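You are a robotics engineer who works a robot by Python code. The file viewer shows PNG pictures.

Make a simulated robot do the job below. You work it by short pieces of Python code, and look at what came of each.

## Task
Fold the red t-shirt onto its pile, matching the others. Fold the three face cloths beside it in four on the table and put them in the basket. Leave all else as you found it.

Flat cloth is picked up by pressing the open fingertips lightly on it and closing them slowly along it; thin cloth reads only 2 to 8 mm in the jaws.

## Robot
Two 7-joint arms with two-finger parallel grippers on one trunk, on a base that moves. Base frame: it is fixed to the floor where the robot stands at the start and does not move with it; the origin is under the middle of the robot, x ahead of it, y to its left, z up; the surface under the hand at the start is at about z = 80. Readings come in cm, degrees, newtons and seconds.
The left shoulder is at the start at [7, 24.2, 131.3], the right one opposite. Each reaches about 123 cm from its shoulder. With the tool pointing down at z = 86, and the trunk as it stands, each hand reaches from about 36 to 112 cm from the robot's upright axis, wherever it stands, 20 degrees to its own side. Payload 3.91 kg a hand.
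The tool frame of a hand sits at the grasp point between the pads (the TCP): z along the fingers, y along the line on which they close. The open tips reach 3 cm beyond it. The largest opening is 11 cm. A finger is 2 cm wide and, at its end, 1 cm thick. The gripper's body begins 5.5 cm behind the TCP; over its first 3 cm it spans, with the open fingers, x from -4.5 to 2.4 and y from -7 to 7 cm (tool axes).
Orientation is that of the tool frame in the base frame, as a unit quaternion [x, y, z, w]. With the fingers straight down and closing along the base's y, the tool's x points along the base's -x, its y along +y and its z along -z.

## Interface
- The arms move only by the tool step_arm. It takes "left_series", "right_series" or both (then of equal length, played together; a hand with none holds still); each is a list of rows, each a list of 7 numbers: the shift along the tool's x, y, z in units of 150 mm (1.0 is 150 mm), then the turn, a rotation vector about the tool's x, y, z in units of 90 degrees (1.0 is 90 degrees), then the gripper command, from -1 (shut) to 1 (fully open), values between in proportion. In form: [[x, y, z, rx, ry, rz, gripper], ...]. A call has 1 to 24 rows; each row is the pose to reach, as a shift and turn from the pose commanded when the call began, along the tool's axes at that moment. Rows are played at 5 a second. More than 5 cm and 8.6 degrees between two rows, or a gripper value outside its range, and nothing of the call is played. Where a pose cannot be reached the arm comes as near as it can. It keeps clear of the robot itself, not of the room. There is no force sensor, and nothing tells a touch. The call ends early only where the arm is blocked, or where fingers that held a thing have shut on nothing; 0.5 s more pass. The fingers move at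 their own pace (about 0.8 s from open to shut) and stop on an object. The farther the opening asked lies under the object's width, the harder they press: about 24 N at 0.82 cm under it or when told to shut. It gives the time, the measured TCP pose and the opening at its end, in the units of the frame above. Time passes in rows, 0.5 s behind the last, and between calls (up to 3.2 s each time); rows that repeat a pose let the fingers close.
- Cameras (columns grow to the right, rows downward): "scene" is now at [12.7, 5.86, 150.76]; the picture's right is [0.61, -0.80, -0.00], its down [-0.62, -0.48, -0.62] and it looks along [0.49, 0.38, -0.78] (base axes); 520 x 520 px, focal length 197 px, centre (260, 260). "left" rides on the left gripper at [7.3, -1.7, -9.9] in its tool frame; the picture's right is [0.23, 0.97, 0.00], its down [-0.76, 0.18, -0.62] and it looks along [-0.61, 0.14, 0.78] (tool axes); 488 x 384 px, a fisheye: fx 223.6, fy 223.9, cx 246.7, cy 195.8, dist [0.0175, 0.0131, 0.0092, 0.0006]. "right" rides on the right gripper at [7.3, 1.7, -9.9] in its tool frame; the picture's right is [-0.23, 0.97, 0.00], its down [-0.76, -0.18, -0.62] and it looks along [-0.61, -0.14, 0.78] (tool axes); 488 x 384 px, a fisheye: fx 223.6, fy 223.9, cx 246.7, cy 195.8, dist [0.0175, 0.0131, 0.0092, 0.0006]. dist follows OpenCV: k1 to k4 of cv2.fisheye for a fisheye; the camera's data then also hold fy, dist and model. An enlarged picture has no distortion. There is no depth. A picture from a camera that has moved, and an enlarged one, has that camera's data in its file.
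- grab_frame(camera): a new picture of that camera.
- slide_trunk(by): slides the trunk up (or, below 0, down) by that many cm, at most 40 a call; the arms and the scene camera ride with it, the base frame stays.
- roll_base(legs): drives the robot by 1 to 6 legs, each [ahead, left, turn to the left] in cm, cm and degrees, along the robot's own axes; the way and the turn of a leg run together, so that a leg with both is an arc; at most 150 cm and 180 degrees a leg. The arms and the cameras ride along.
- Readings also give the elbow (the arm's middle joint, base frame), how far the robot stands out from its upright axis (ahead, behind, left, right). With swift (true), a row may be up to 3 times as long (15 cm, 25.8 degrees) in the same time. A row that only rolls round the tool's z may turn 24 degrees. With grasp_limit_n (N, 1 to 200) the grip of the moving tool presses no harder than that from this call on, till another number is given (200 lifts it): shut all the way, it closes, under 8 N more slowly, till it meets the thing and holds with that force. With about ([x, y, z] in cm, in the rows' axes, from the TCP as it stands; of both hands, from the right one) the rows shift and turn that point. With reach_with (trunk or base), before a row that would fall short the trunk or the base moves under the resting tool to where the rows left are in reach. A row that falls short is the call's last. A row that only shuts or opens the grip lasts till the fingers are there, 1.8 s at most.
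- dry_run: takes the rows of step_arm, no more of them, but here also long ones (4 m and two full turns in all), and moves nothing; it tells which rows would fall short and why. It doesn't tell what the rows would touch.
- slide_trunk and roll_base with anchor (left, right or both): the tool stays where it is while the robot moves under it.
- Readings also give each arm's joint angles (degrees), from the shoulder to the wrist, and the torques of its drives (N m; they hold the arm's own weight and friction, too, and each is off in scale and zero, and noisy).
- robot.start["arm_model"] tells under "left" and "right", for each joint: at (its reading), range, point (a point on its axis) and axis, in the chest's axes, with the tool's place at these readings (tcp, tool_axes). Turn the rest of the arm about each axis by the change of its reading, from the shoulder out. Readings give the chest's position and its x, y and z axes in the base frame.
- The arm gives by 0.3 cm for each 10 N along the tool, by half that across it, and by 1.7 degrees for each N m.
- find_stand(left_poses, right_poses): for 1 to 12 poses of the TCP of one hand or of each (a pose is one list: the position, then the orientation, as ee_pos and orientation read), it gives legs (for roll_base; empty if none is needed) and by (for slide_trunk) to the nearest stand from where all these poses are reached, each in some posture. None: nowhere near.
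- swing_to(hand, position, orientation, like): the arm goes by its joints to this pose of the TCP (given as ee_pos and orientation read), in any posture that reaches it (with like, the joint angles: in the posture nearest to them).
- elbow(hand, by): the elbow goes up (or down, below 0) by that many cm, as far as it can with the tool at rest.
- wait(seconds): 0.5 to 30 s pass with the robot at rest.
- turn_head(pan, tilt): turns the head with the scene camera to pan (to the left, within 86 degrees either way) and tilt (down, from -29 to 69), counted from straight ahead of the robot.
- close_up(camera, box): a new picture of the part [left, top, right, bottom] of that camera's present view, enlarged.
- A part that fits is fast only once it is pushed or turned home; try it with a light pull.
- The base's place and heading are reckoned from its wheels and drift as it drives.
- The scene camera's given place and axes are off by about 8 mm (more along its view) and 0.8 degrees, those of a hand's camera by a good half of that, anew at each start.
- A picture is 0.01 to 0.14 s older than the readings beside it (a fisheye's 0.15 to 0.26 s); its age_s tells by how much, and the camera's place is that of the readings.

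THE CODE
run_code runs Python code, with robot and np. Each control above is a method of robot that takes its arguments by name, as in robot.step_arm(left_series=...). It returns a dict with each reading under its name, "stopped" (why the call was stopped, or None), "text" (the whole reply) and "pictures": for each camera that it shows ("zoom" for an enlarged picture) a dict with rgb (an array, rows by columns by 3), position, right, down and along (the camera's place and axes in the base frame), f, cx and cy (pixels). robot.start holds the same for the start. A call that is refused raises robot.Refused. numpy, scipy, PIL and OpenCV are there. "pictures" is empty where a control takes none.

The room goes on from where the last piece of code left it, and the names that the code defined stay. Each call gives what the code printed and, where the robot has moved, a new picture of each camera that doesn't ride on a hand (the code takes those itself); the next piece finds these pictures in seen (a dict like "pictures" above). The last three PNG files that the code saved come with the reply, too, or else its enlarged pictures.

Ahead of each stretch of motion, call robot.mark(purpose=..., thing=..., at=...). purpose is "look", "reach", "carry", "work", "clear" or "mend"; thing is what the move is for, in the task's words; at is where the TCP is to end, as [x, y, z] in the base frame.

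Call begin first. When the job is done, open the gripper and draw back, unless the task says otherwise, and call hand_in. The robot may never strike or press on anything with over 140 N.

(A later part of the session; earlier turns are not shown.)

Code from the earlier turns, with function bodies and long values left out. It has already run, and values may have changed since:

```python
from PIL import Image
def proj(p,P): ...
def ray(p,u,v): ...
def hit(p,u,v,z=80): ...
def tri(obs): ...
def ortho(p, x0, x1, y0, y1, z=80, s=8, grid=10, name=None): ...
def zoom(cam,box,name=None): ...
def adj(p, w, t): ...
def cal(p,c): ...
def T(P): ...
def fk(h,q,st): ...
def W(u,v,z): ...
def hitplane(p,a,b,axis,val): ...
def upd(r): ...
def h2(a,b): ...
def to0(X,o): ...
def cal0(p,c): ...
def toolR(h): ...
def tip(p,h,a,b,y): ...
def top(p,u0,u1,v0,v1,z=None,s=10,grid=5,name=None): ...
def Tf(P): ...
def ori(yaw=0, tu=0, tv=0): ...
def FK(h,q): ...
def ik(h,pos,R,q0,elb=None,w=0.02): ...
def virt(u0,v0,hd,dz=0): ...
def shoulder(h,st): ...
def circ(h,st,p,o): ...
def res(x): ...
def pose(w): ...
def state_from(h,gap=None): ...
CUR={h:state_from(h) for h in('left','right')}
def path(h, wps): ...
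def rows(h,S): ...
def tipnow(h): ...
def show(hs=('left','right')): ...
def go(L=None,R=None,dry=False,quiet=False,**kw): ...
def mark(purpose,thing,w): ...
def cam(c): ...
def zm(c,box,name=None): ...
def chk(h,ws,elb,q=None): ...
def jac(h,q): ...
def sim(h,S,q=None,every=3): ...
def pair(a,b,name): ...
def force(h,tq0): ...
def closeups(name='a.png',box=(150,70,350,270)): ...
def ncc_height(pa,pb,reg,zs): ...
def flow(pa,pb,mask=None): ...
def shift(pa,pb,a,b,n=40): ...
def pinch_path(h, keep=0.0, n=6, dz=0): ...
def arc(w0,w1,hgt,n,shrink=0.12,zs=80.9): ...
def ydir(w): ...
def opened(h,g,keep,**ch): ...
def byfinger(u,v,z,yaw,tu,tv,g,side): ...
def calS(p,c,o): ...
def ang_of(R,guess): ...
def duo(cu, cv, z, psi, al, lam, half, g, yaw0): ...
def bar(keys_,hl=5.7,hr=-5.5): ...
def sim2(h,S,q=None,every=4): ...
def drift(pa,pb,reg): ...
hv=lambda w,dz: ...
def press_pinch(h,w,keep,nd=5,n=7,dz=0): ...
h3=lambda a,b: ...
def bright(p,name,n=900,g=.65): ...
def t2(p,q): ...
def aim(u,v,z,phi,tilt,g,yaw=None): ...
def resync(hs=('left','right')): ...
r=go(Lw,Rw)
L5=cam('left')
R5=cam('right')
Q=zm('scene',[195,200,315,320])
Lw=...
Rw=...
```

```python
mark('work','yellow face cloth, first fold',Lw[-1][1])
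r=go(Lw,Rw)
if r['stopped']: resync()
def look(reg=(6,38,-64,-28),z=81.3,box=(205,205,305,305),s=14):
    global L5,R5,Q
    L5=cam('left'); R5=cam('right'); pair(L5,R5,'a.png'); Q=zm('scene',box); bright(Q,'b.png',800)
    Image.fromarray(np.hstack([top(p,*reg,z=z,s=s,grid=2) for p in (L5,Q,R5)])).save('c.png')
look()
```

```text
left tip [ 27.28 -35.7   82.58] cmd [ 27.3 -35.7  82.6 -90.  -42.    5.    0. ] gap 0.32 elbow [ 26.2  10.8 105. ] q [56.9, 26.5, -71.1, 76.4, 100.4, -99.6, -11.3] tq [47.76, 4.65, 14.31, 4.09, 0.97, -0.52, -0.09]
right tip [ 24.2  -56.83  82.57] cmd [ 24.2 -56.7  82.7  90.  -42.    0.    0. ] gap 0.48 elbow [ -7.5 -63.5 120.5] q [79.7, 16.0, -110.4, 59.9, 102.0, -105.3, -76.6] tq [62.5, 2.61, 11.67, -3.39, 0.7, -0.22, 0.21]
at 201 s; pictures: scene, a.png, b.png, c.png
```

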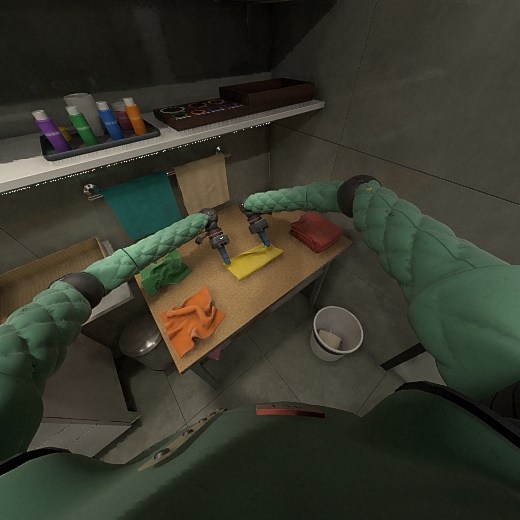

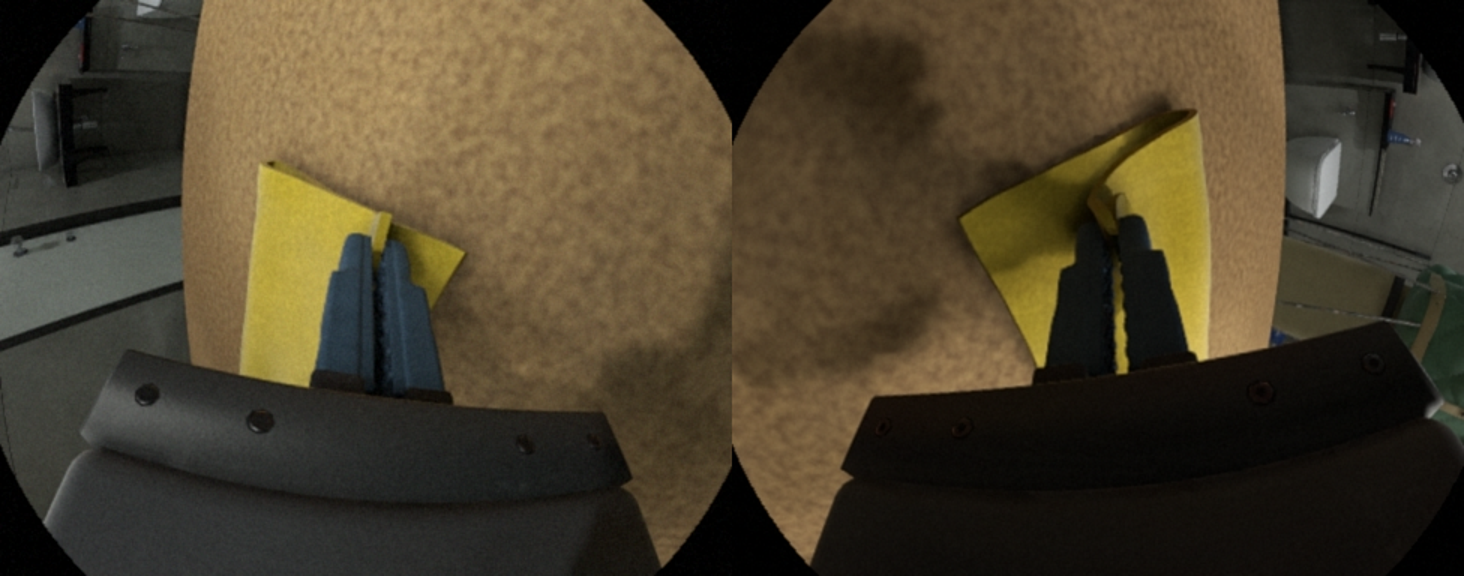

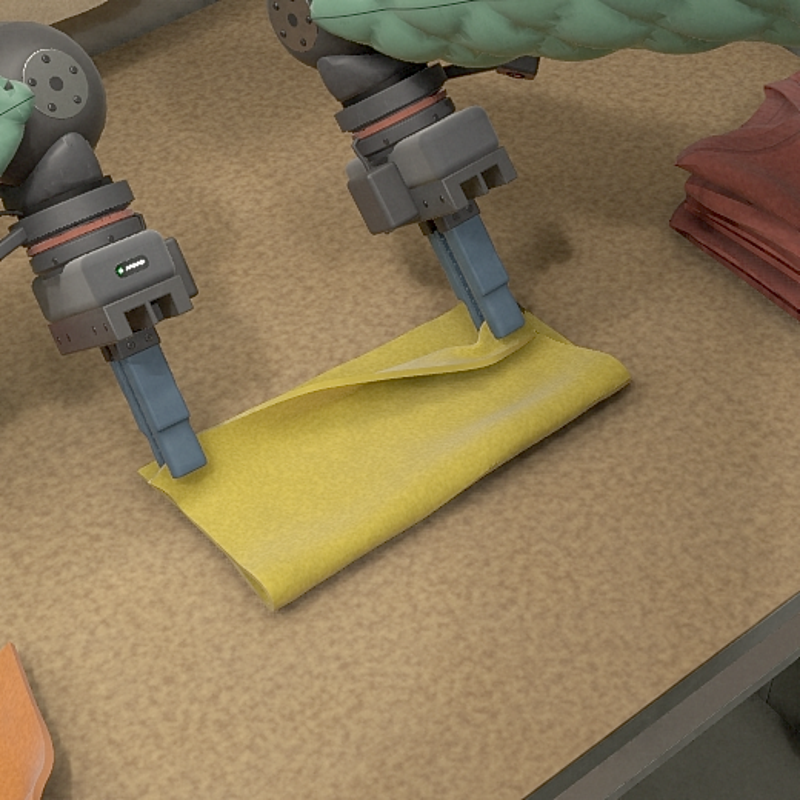

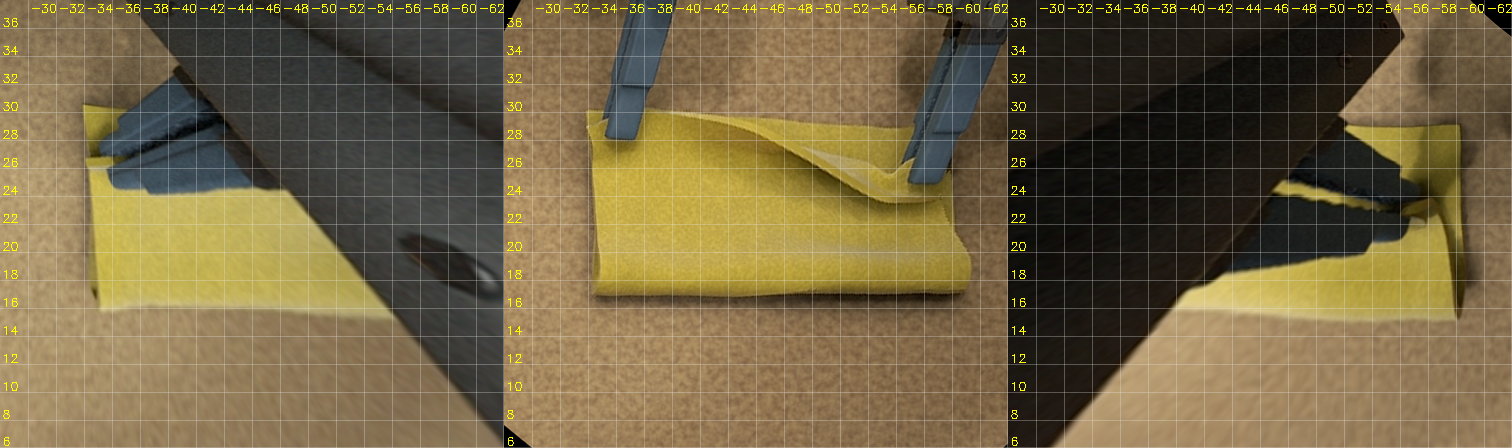

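```python
Lw=[(2,[28.2,-35.7,82.5,-90,-42,5,0]),(5,[27.6,-35.7,83.3,-90,-42,5,2.5]),(8,[31.5,-35.7,84.3,-90,-38,4,2.5]),(11,[33,-35,88,-90,-25,2,3.5])]
Rw=[(2,[24.7,-57.0,82.6,90,-42,0,0]),(5,[23.8,-57.0,83.7,90,-36,0,3.5]),(8,[28,-57,83.8,90,-25,0,3.5]),(11,[32,-57,86,90,-15,0,3.5])]
mark('clear','yellow face cloth',Lw[-1][1])
r=go(Lw,Rw)
look()
```

```text
left tip [ 32.97 -34.92  87.94] cmd [ 33.  -35.   88.  -90.  -25.    2.    3.5] gap 3.54 elbow [ 28.7  13.5 109.9] q [62.3, 30.7, -72.2, 83.2, 90.1, -95.8, -9.1] tq [48.75, 4.16, 15.68, 2.51, 0.88, -0.53, -0.16]
right tip [ 32.   -57.12  85.91] cmd [ 32.  -57.   86.   90.  -15.    0.    3.5] gap 3.49 elbow [ -9.8 -66.6 124.1] q [83.2, 20.2, -106.0, 67.2, 94.8, -84.6, -74.1] tq [62.49, 2.0, 14.09, -1.96, 0.75, 0.27, 0.2]
at 204 s; pictures: scene, a.png, b.png, c.png
```

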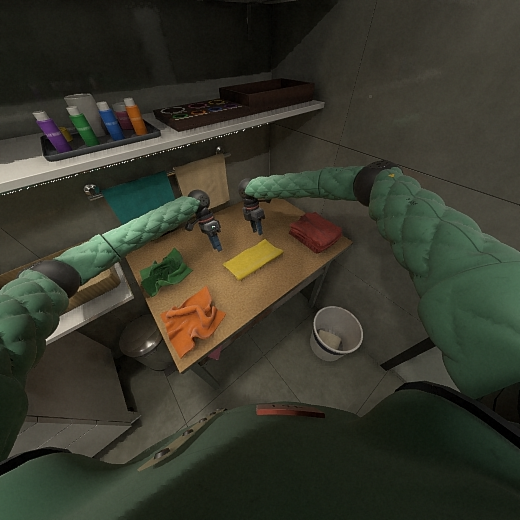

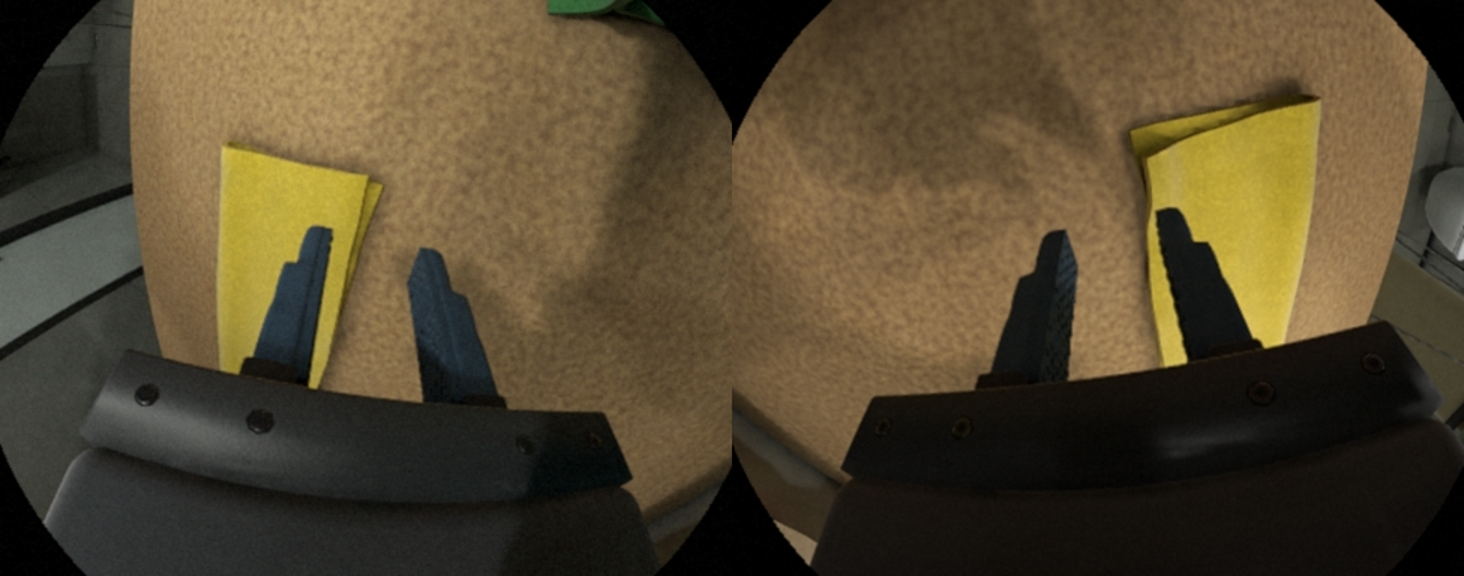

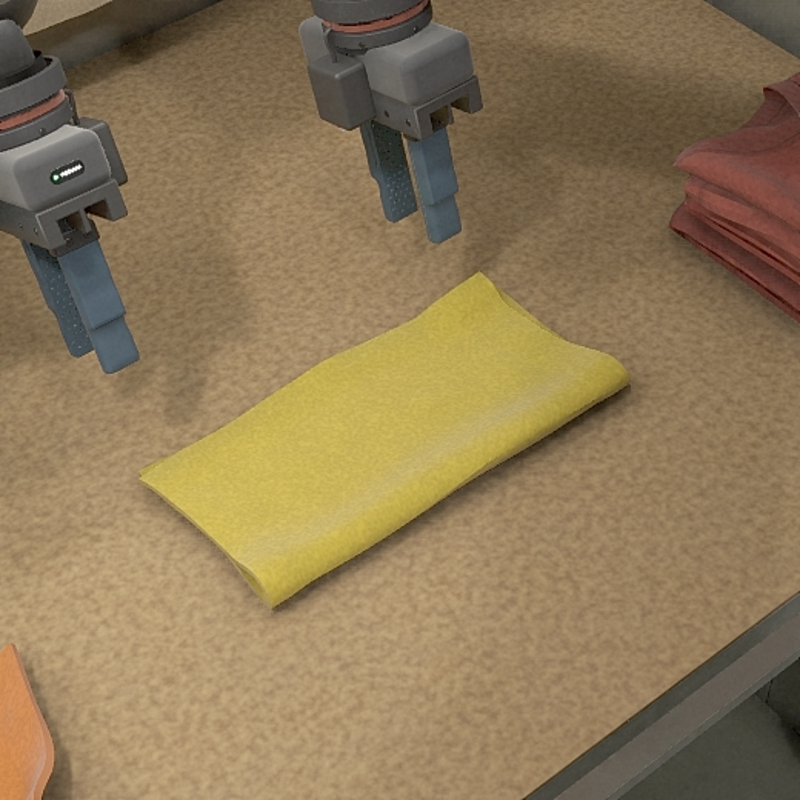

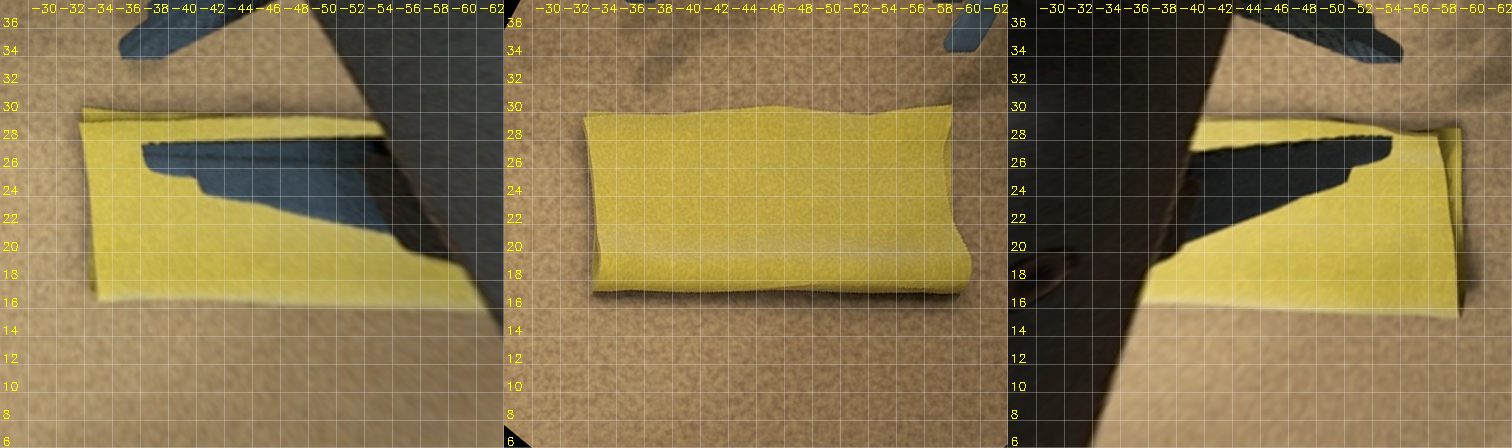

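```python
wl=[23.6,-36.0,84,0,0,-4,4.4]
Lw=[(8,[27,-35,87,-42,-8,-2,4]),(15,wl)]
Rw=[(4,[29,-59,91,85,-5,0,4]),(15,[3,-56,95,35,20,0,5])]
go(Lw,Rw,dry=True); sim2('left',path('left',Lw),every=8); sim2('right',path('right',Rw),every=8)
mark('reach','yellow face cloth, its end',wl)
go(Lw,Rw)
look(reg=(12,36,-50,-26),z=81.5,s=20)
```

```text
left max step 1.0 cm 6.5 deg, rows 15
right max step 3.6 cm 7.1 deg, rows 15
every row is in reach
   left 8 [ 60.  34. -74. 100.  73. -90.  51.] err 0.0 elb [ 28.3  15.9 108.7] wrist [ 29.2 -34.1 109. ] cam [ 21.7 -28.2  99.9]
   left 15 [ 55.  31. -73. 103.  60. -90.  97.] err 0.0 elb [ 26.1  15.  104.5] wrist [ 22.8 -35.  106. ] cam [ 14.1 -35.1  96.3]
   right 8 [  88.   39. -104.   94.   85.  -71.  -47.] err 0.0 elb [-23.7 -77.1 128.4] wrist [ 21.3 -59.7 115.2] cam [ 19.1 -68.  105.3]
   right 15 [  84.   63. -103.  128.   63.  -61.    5.] err 0.0 elb [-46.7 -81.8 127.4] wrist [ -4.8 -56.9 115.6] cam [ -8.5 -61.4 103.9]
left tip [ 23.4  -35.99  84.05] cmd [ 23.6 -36.   84.    0.   -0.   -4.    4.4] gap 4.44 elbow [ 26.1  16.1 104.7] q [55.0, 31.8, -73.4, 103.8, 60.0, -89.3, 97.6] tq [41.35, 4.98, 15.35, 4.33, 0.45, -0.31, -0.08]
right tip [  2.86 -56.17  94.88] cmd [  3. -56.  95.  35.  20.   0.   5.] gap 4.96 elbow [-46.5 -81.  127.5] q [84.1, 63.1, -103.5, 128.2, 62.2, -61.3, 5.9] tq [35.82, 4.37, 14.0, 1.74, 0.5, 0.78, 0.2]
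at 208 s; pictures: scene, a.png, b.png, c.png
```

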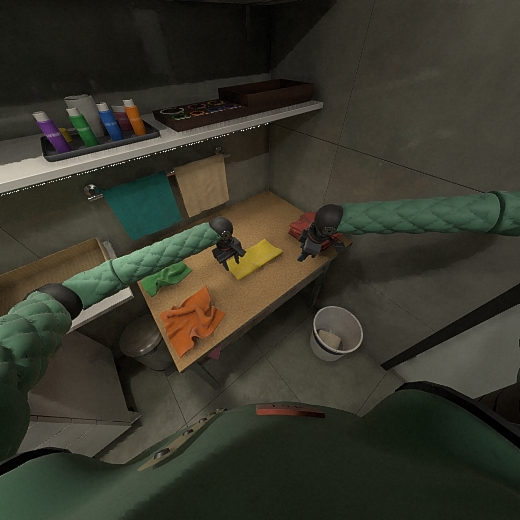

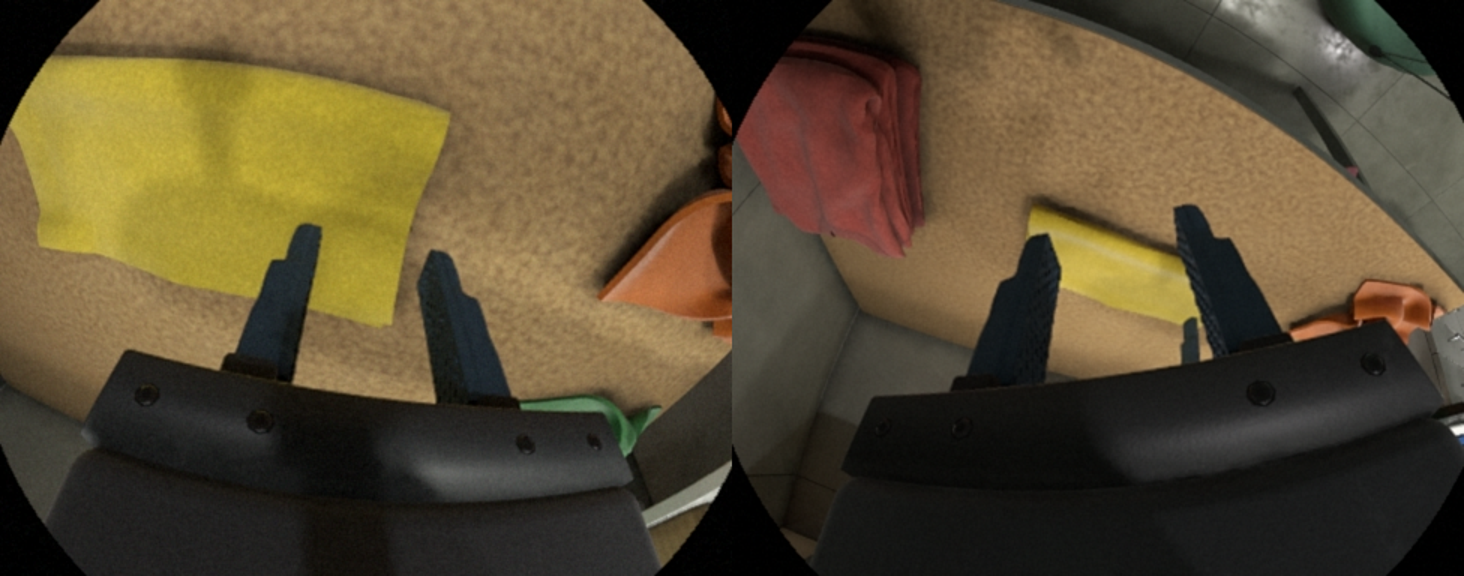

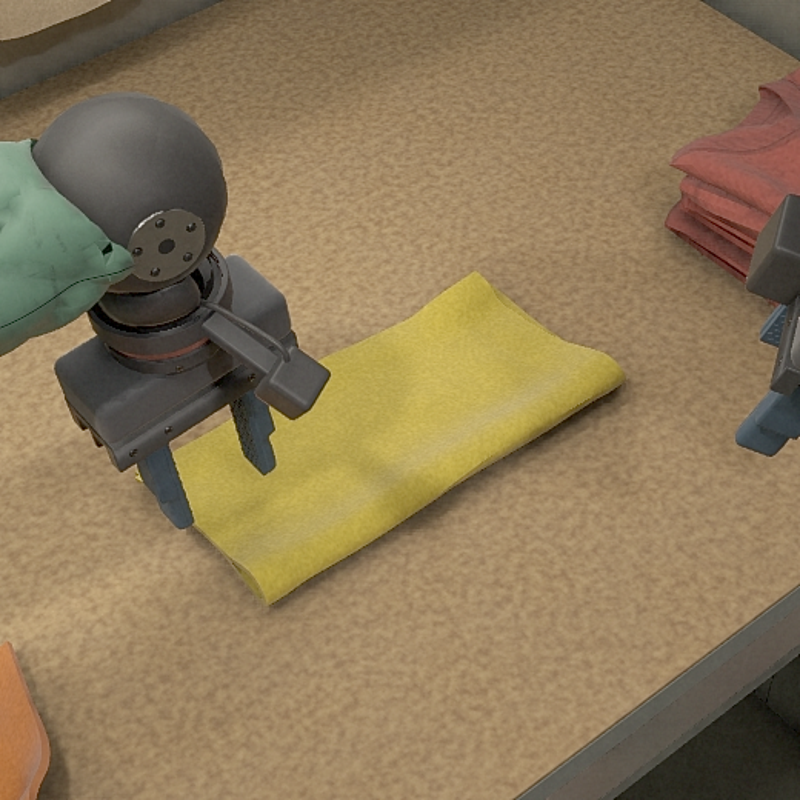

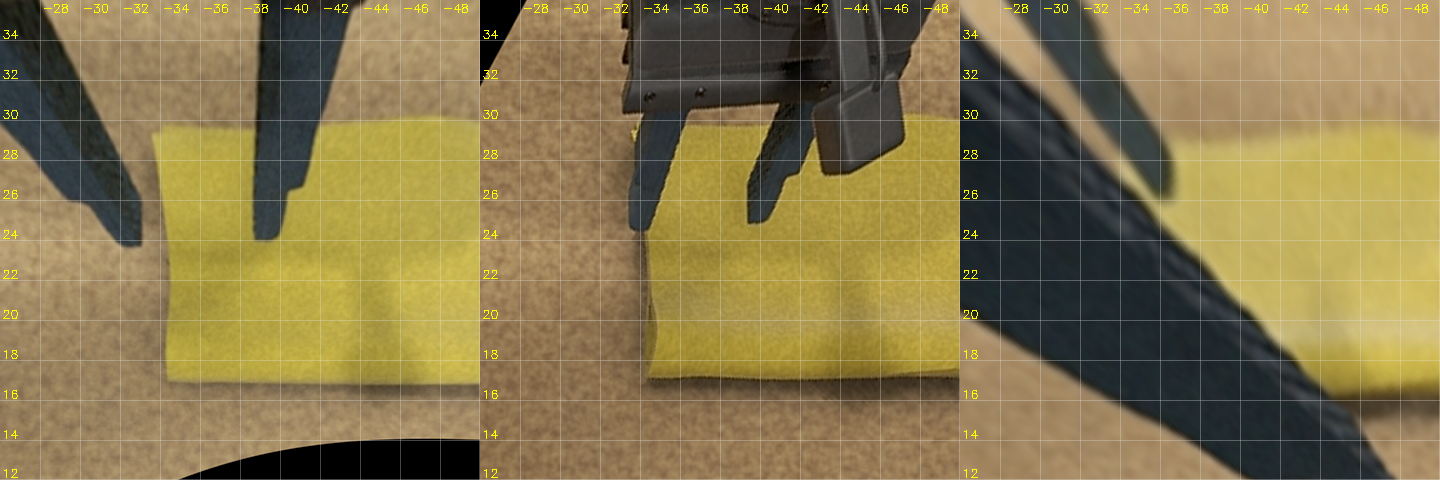

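```python
S=press_pinch('left',[23.7,-36.1,80.9,0,0,-4,4.4],-1,nd=4,n=7)
S[5:,5]=np.linspace(-4,-8,len(S)-5)
go(S)
a=zm('left',(130,60,370,300)); bright(a,'a.png',700); Q=zm('scene',[215,230,275,290]); bright(Q,'b.png',700)
```

```text
left tip [ 23.53 -37.99  81.16] cmd [ 23.7  -38.1   81.04   0.     0.    -8.     0.  ] gap 0.78 elbow [ 25.2  15.5 103.2] q [53.1, 30.7, -73.6, 101.3, 57.3, -84.0, 96.6] tq [39.71, 3.0, 13.67, 4.43, 0.52, 0.31, -0.11]
at 211 s; pictures: scene, a.png, b.png
```

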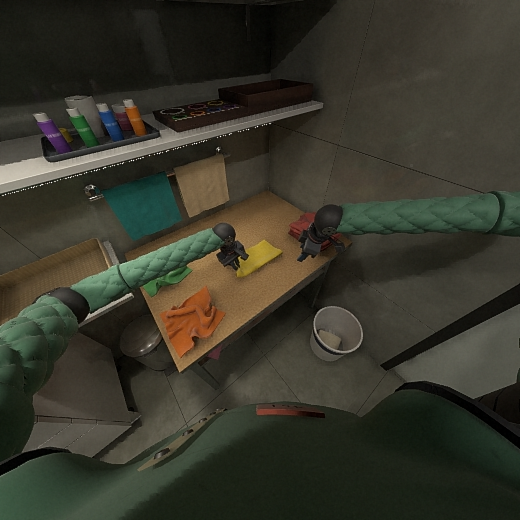

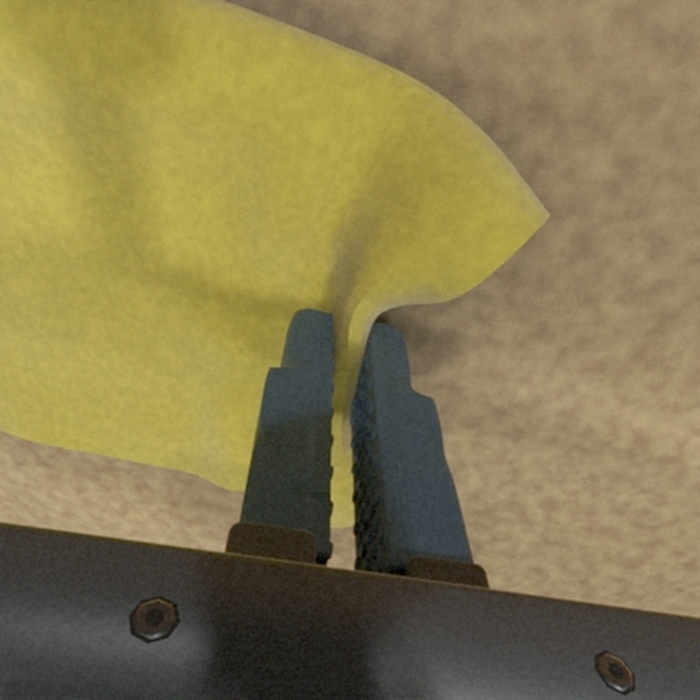

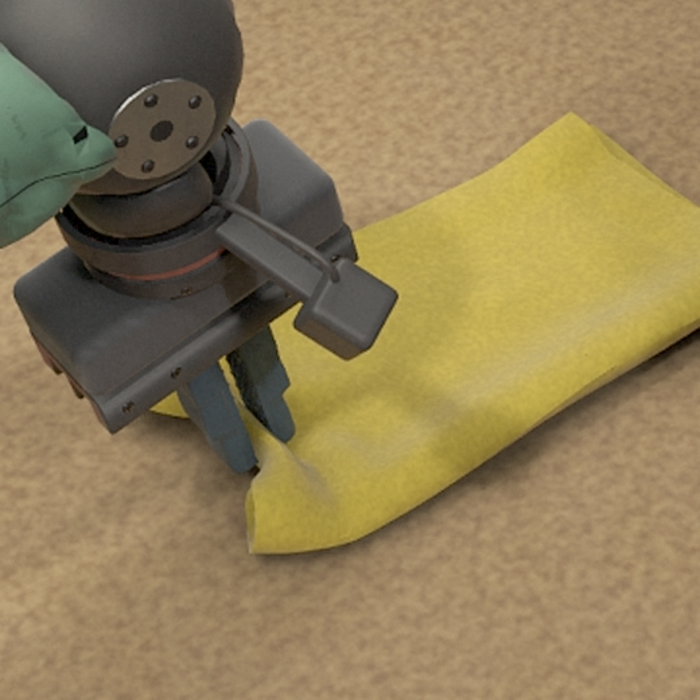

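```python
AL=arc(CUR['left'],[23.3,-54.6,83.3,0,0,40,0],6.3,16)
mark('work','yellow face cloth, second fold',AL[-1])
go(AL,dry=True); sim2('left',AL)
go(AL[:7])
L5=cam('left'); R5=cam('right'); pair(L5,R5,'a.png'); Q=zm('scene',[220,220,290,290]); bright(Q,'b.png',700)
b=zm('right',(190,110,350,270)); bright(b,'c.png',700)
```

```text
left max step 2.1 cm 3.6 deg, rows 16
every row is in reach
   left 4 [ 59.  25. -75.  96.  62. -95.  97.] err 0.0 elb [ 26.   8. 106.] wrist [ 22.9 -42.  106.9] cam [ 14.1 -41.1  97.1]
   left 8 [  65.   14.  -77.   83.   67. -108.   97.] err 0.0 elb [ 25.2  -2.9 109.4] wrist [ 22.7 -52.9 109.5] cam [ 14.  -49.7 100.3]
   left 12 [  67.    2.  -82.   63.   68. -115.   92.] err 0.0 elb [ 20.5 -13.8 111. ] wrist [ 22.6 -63.5 105.3] cam [ 13.9 -58.2  97.1]
   left 16 [  71.   -8.  -94.   45.   75. -115.   86.] err 0.0 elb [ 15.6 -21.5 113.5] wrist [ 22.5 -69.2  99.9] cam [ 13.8 -62.5  92.7]
left tip [ 23.34 -44.49  87.73] cmd [ 23.54 -44.53  87.71   0.     0.    12.41   0.  ] gap 0.73 elbow [ 26.7   1.7 109.2] q [64.4, 18.3, -78.7, 88.6, 67.3, -103.7, 98.5] tq [49.4, -0.89, 16.43, 2.42, 0.55, -0.64, -0.17]
at 213 s; pictures: scene, a.png, b.png, c.png
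```

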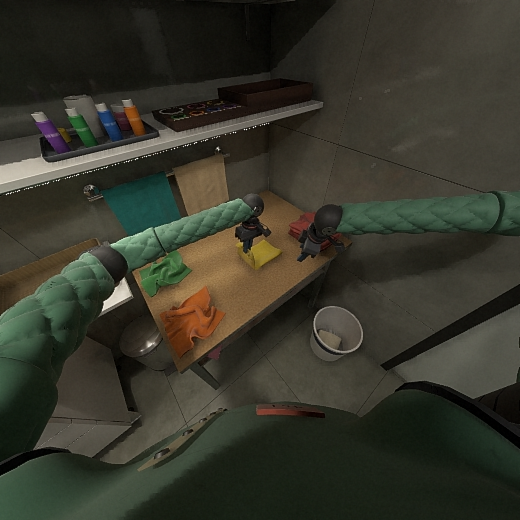

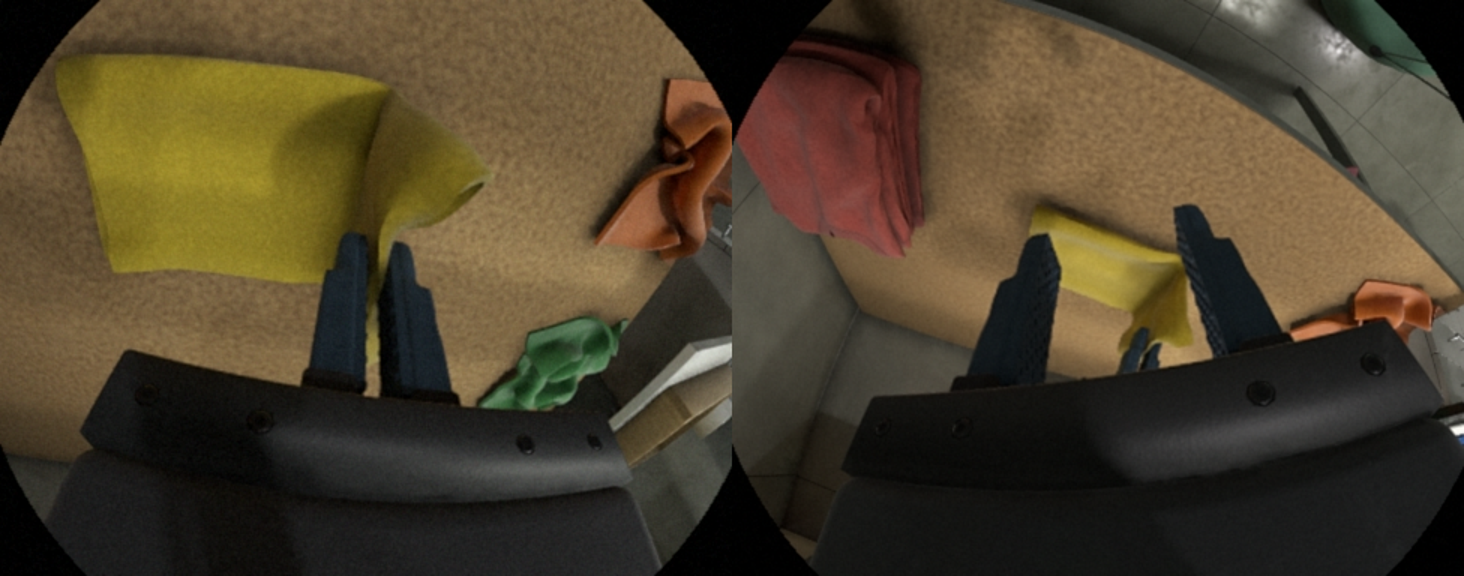

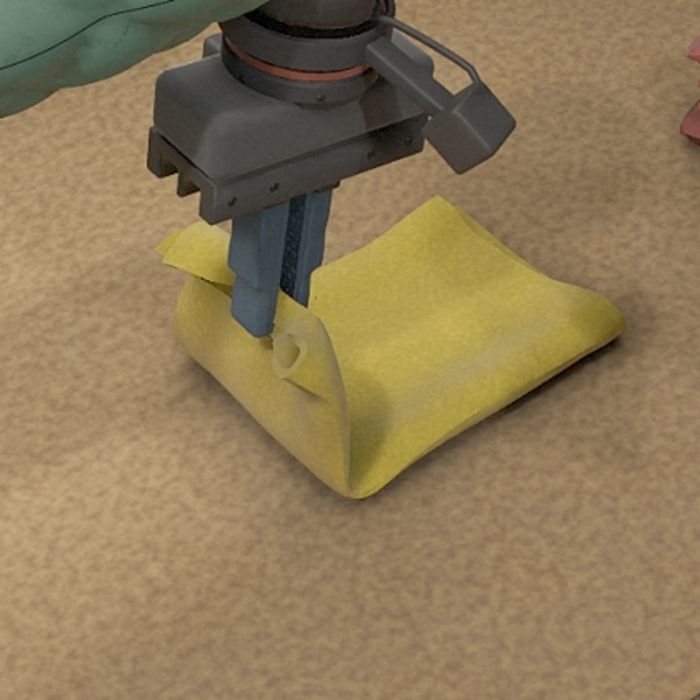

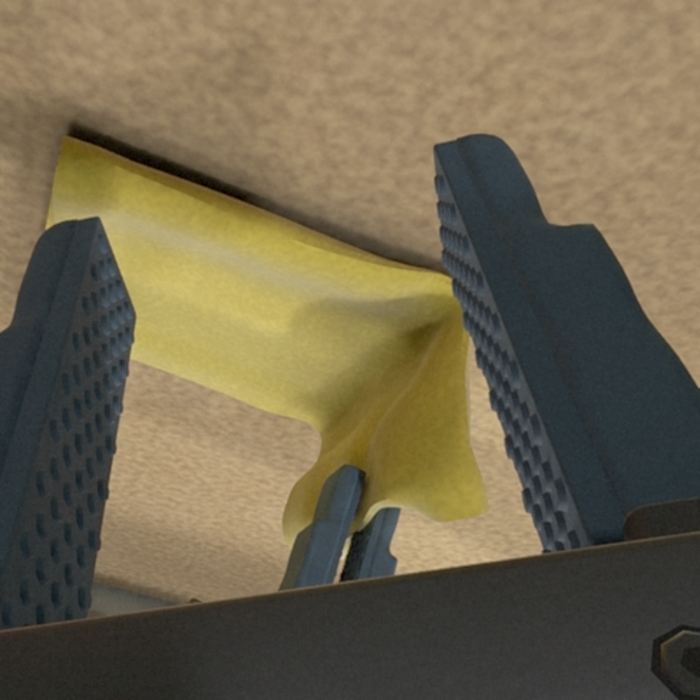

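```python
r=go(AL[7:])
if r['stopped']: resync()
look(reg=(12,36,-64,-40),z=81.8,s=20,box=(225,215,305,295))
```

```text
left tip [ 23.11 -54.63  83.32] cmd [ 23.3 -54.6  83.3   0.    0.   40.    0. ] gap 0.66 elbow [ 17.9 -20.3 117. ] q [75.5, -6.8, -104.5, 48.7, 86.1, -110.6, 88.8] tq [53.91, -4.35, 11.36, -3.84, 0.34, -1.03, -0.09]
at 215 s; pictures: scene, a.png, b.png, c.png
```

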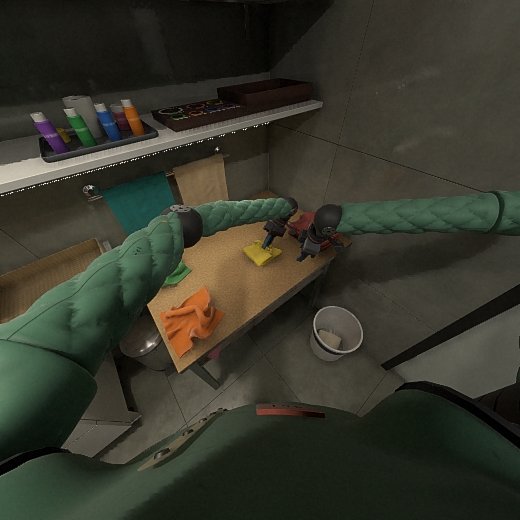

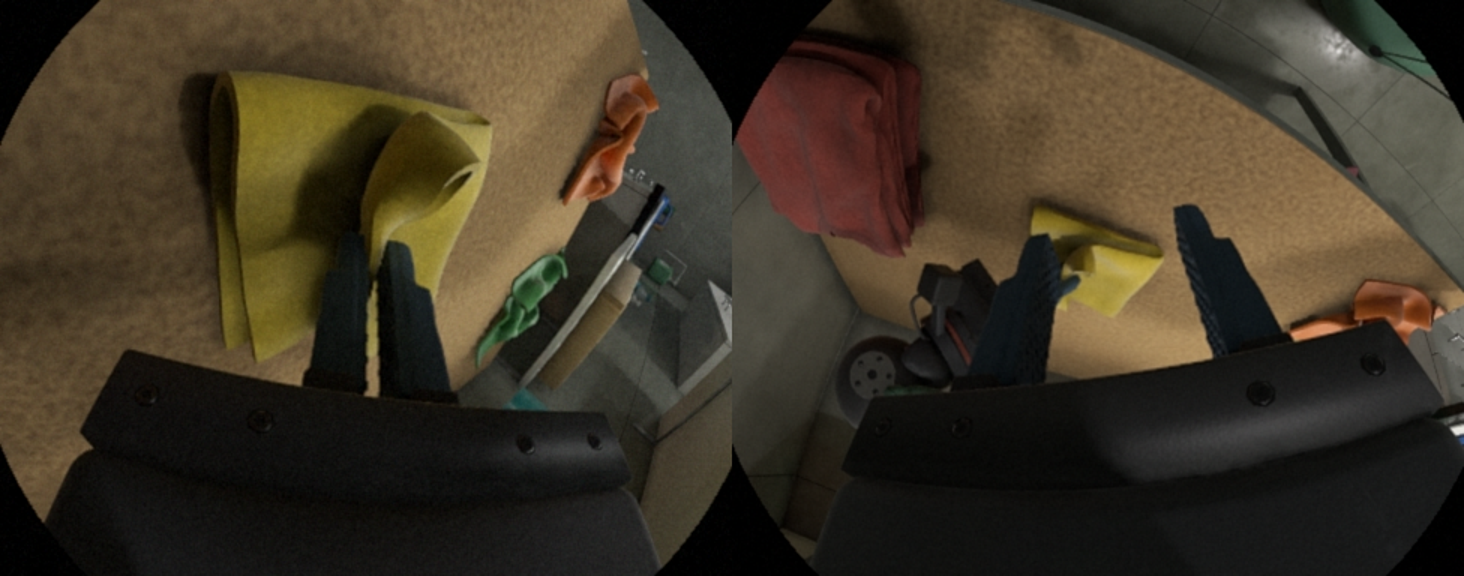

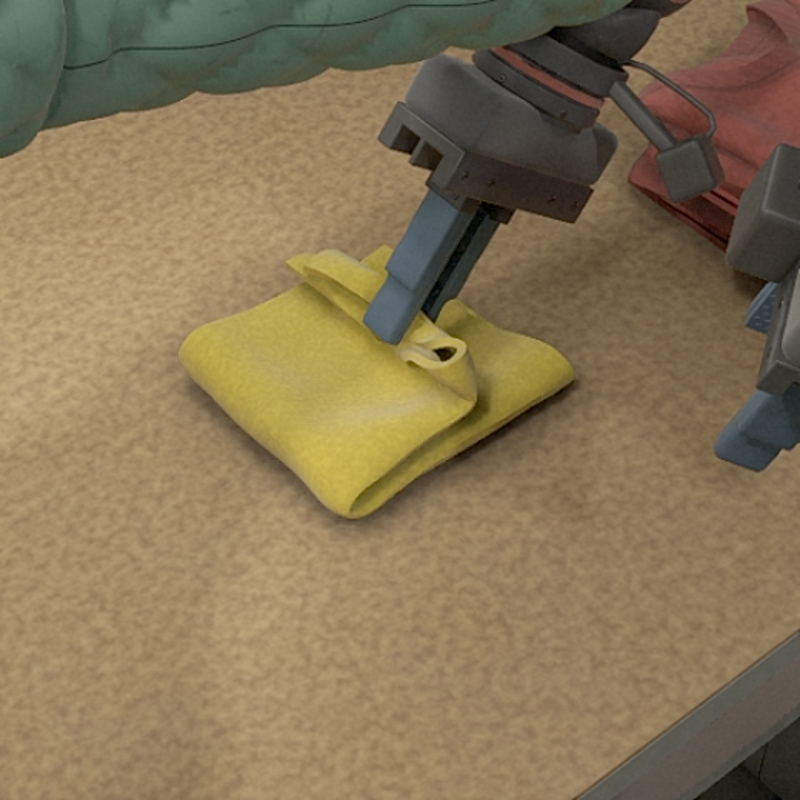

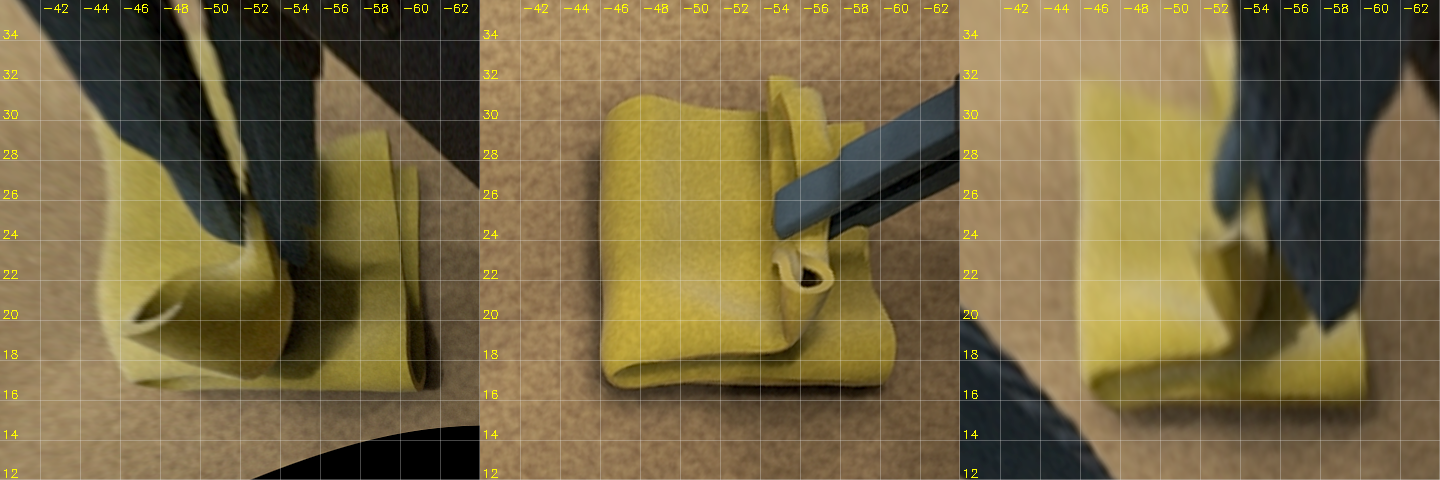

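```python
Lw=[(3,[23.2,-56.4,83.5,0,0,40,0]),(6,[23.2,-55.2,84.5,0,0,34,3.6]),(10,[23.2,-60.5,84.6,0,0,22,3.6]),(13,[23.2,-61.5,88,0,0,10,4.4])]
mark('clear','yellow face cloth',Lw[-1][1])
go(Lw[:1],quiet=True); Lc=cam('left'); Qc=zm('scene',(225,215,305,295))
r=go([(a-3,b) for a,b in Lw[1:]])
look(reg=(12,36,-66,-42),z=81.8,s=20,box=(225,215,305,295))
```

```text
left tip [ 23.14 -61.44  87.99] cmd [ 23.2 -61.5  88.    0.    0.   10.    4.4] gap 4.39 elbow [ 22.8 -15.1 120. ] q [78.3, 0.8, -96.3, 63.1, 82.7, -88.5, 94.7] tq [53.39, -3.67, 14.6, -2.37, 0.53, -0.58, -0.18]
at 219 s; pictures: scene, a.png, b.png, c.png
```

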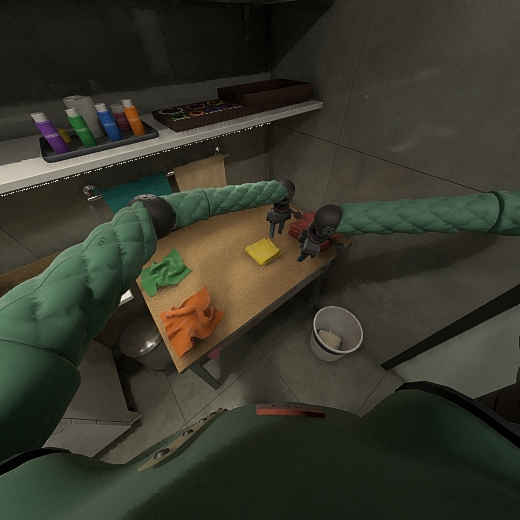

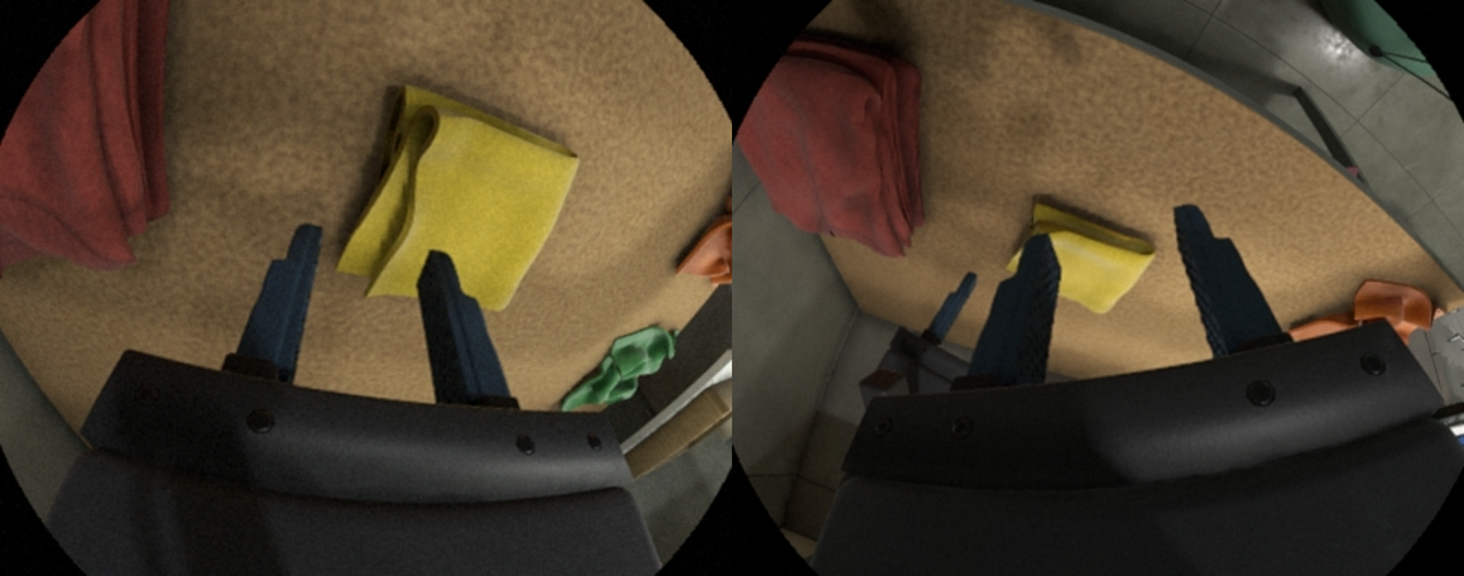

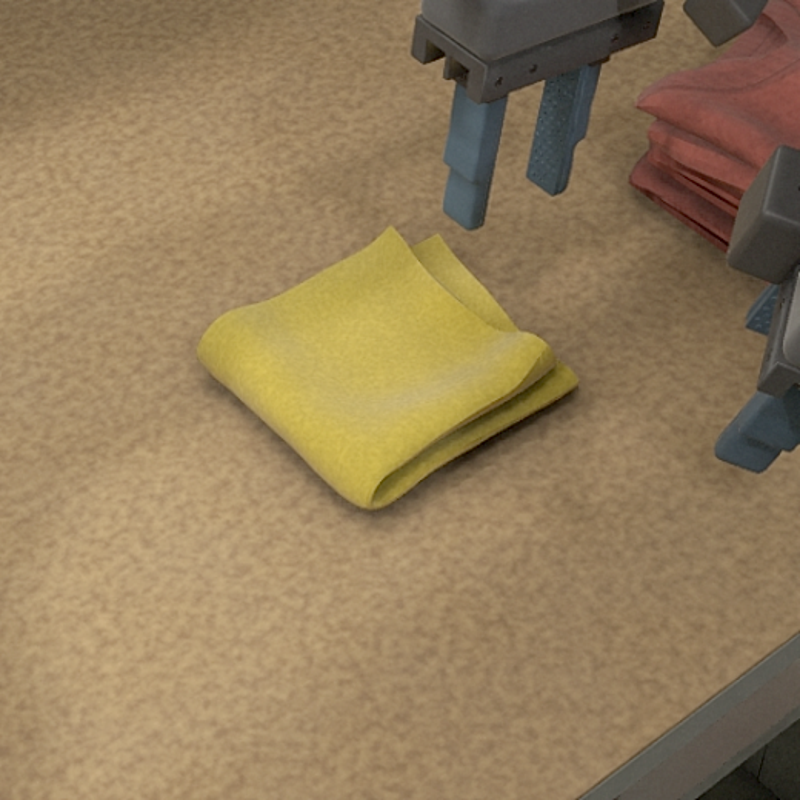

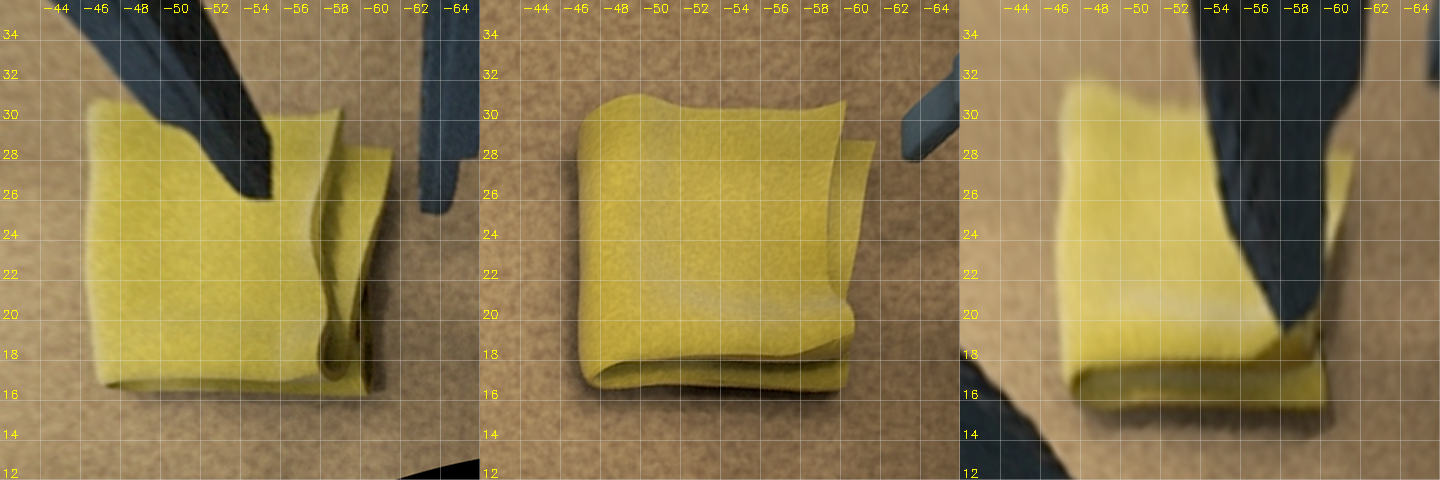

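```python
k8=520/800
for n,p,q in [('top far',(392,227),(366,297)),('low far',(439,234),(337,271)),('top near',(552,360),(425,112)),('low near',(579,381),(404,87)),('fold near',(372,508),(578,157))]:
    X,e=tri([(Q,p[0]*k8,p[1]*k8),(L5,*h3(*q))]); print(n,T(X),e)
Bk=zm('scene',[0,215,150,365]); bright(Bk,'a.png')
```

```text
top far [ 29.7 -59.4  83. ] [array([0.3, 0.6]), array([-0. ,  0.4])]
low far [ 28.5 -61.6  82.1] [array([0.6, 0.9]), array([-0. ,  0.8])]
top near [ 17.4 -59.3  83.1] [array([1.9, 1. ]), array([0.5, 1.8])]
low near [ 16.5 -60.3  81.7] [array([1.7, 0.7]), array([0.5, 1.5])]
fold near [ 16.7 -47.4  82. ] [array([-0.2, -0.1]), array([-0. , -0.2])]
at 219 s; pictures: a.png
```

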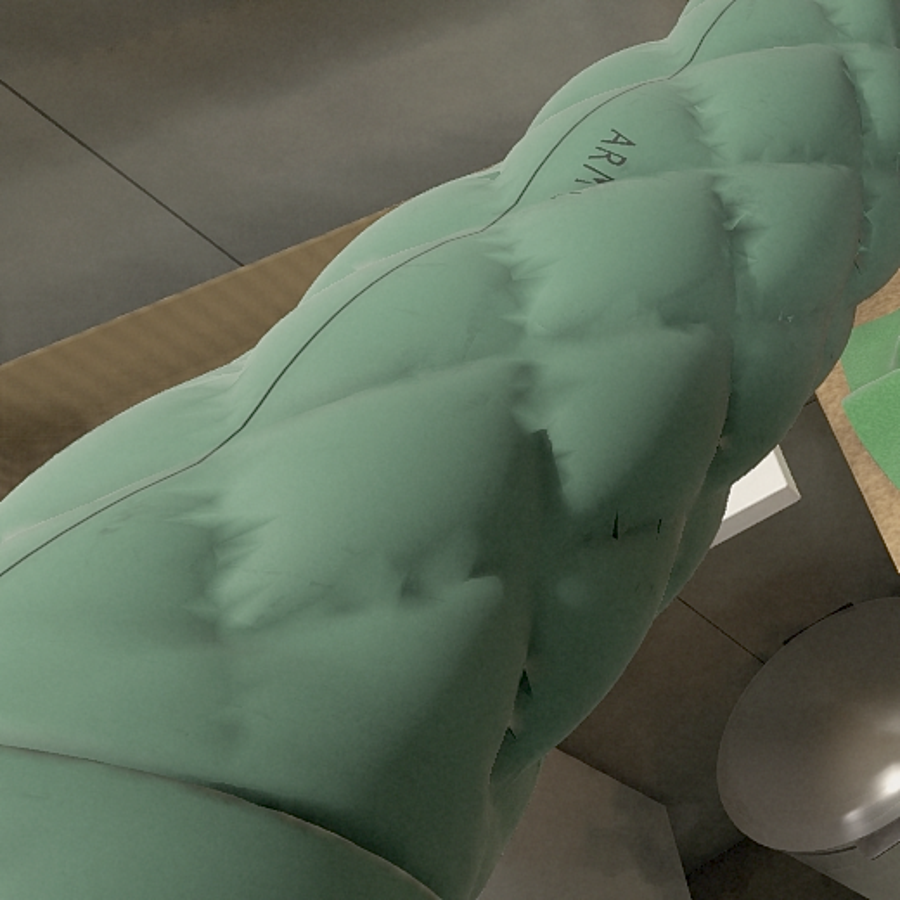

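```python
wl=[23.3,-48.6,86,0,0,-10,4.6]
mark('reach','yellow face cloth, its fold',[23.3,-48.6,81.3,0,0,-10])
go([(3,[23.3,-56,88,0,0,2,4.6]),(7,wl)])
r=upd(robot.elbow(hand='left',by=-13)); show(['left'])
L5=cam('left'); top(L5,12,36,-64,-40,z=82.3,s=25,grid=2,name='a.png')
Bk=zm('scene',[0,215,150,365]); bright(Bk,'b.png')
```

```text
left tip [ 23.21 -48.54  85.99] cmd [ 23.3 -48.6  86.    0.    0.  -10.    4.6] gap 4.39 elbow [ 30.3   4.3 117.2] q [74.5, 22.9, -94.9, 93.4, 71.8, -70.2, 104.0] tq [48.74, -0.18, 17.0, 0.0, 0.44, -0.19, -0.13]
left tip [ 23.21 -48.53  86.  ] cmd [ 23.3 -48.6  86.    0.    0.  -10.    4.6] gap 4.39 elbow [ 25.1   5.7 104.4] q [57.5, 21.1, -72.1, 93.2, 58.6, -85.8, 96.6] tq [45.68, -0.04, 14.88, 4.39, 0.4, -0.21, -0.11]
at 223 s; pictures: scene, a.png, b.png
```

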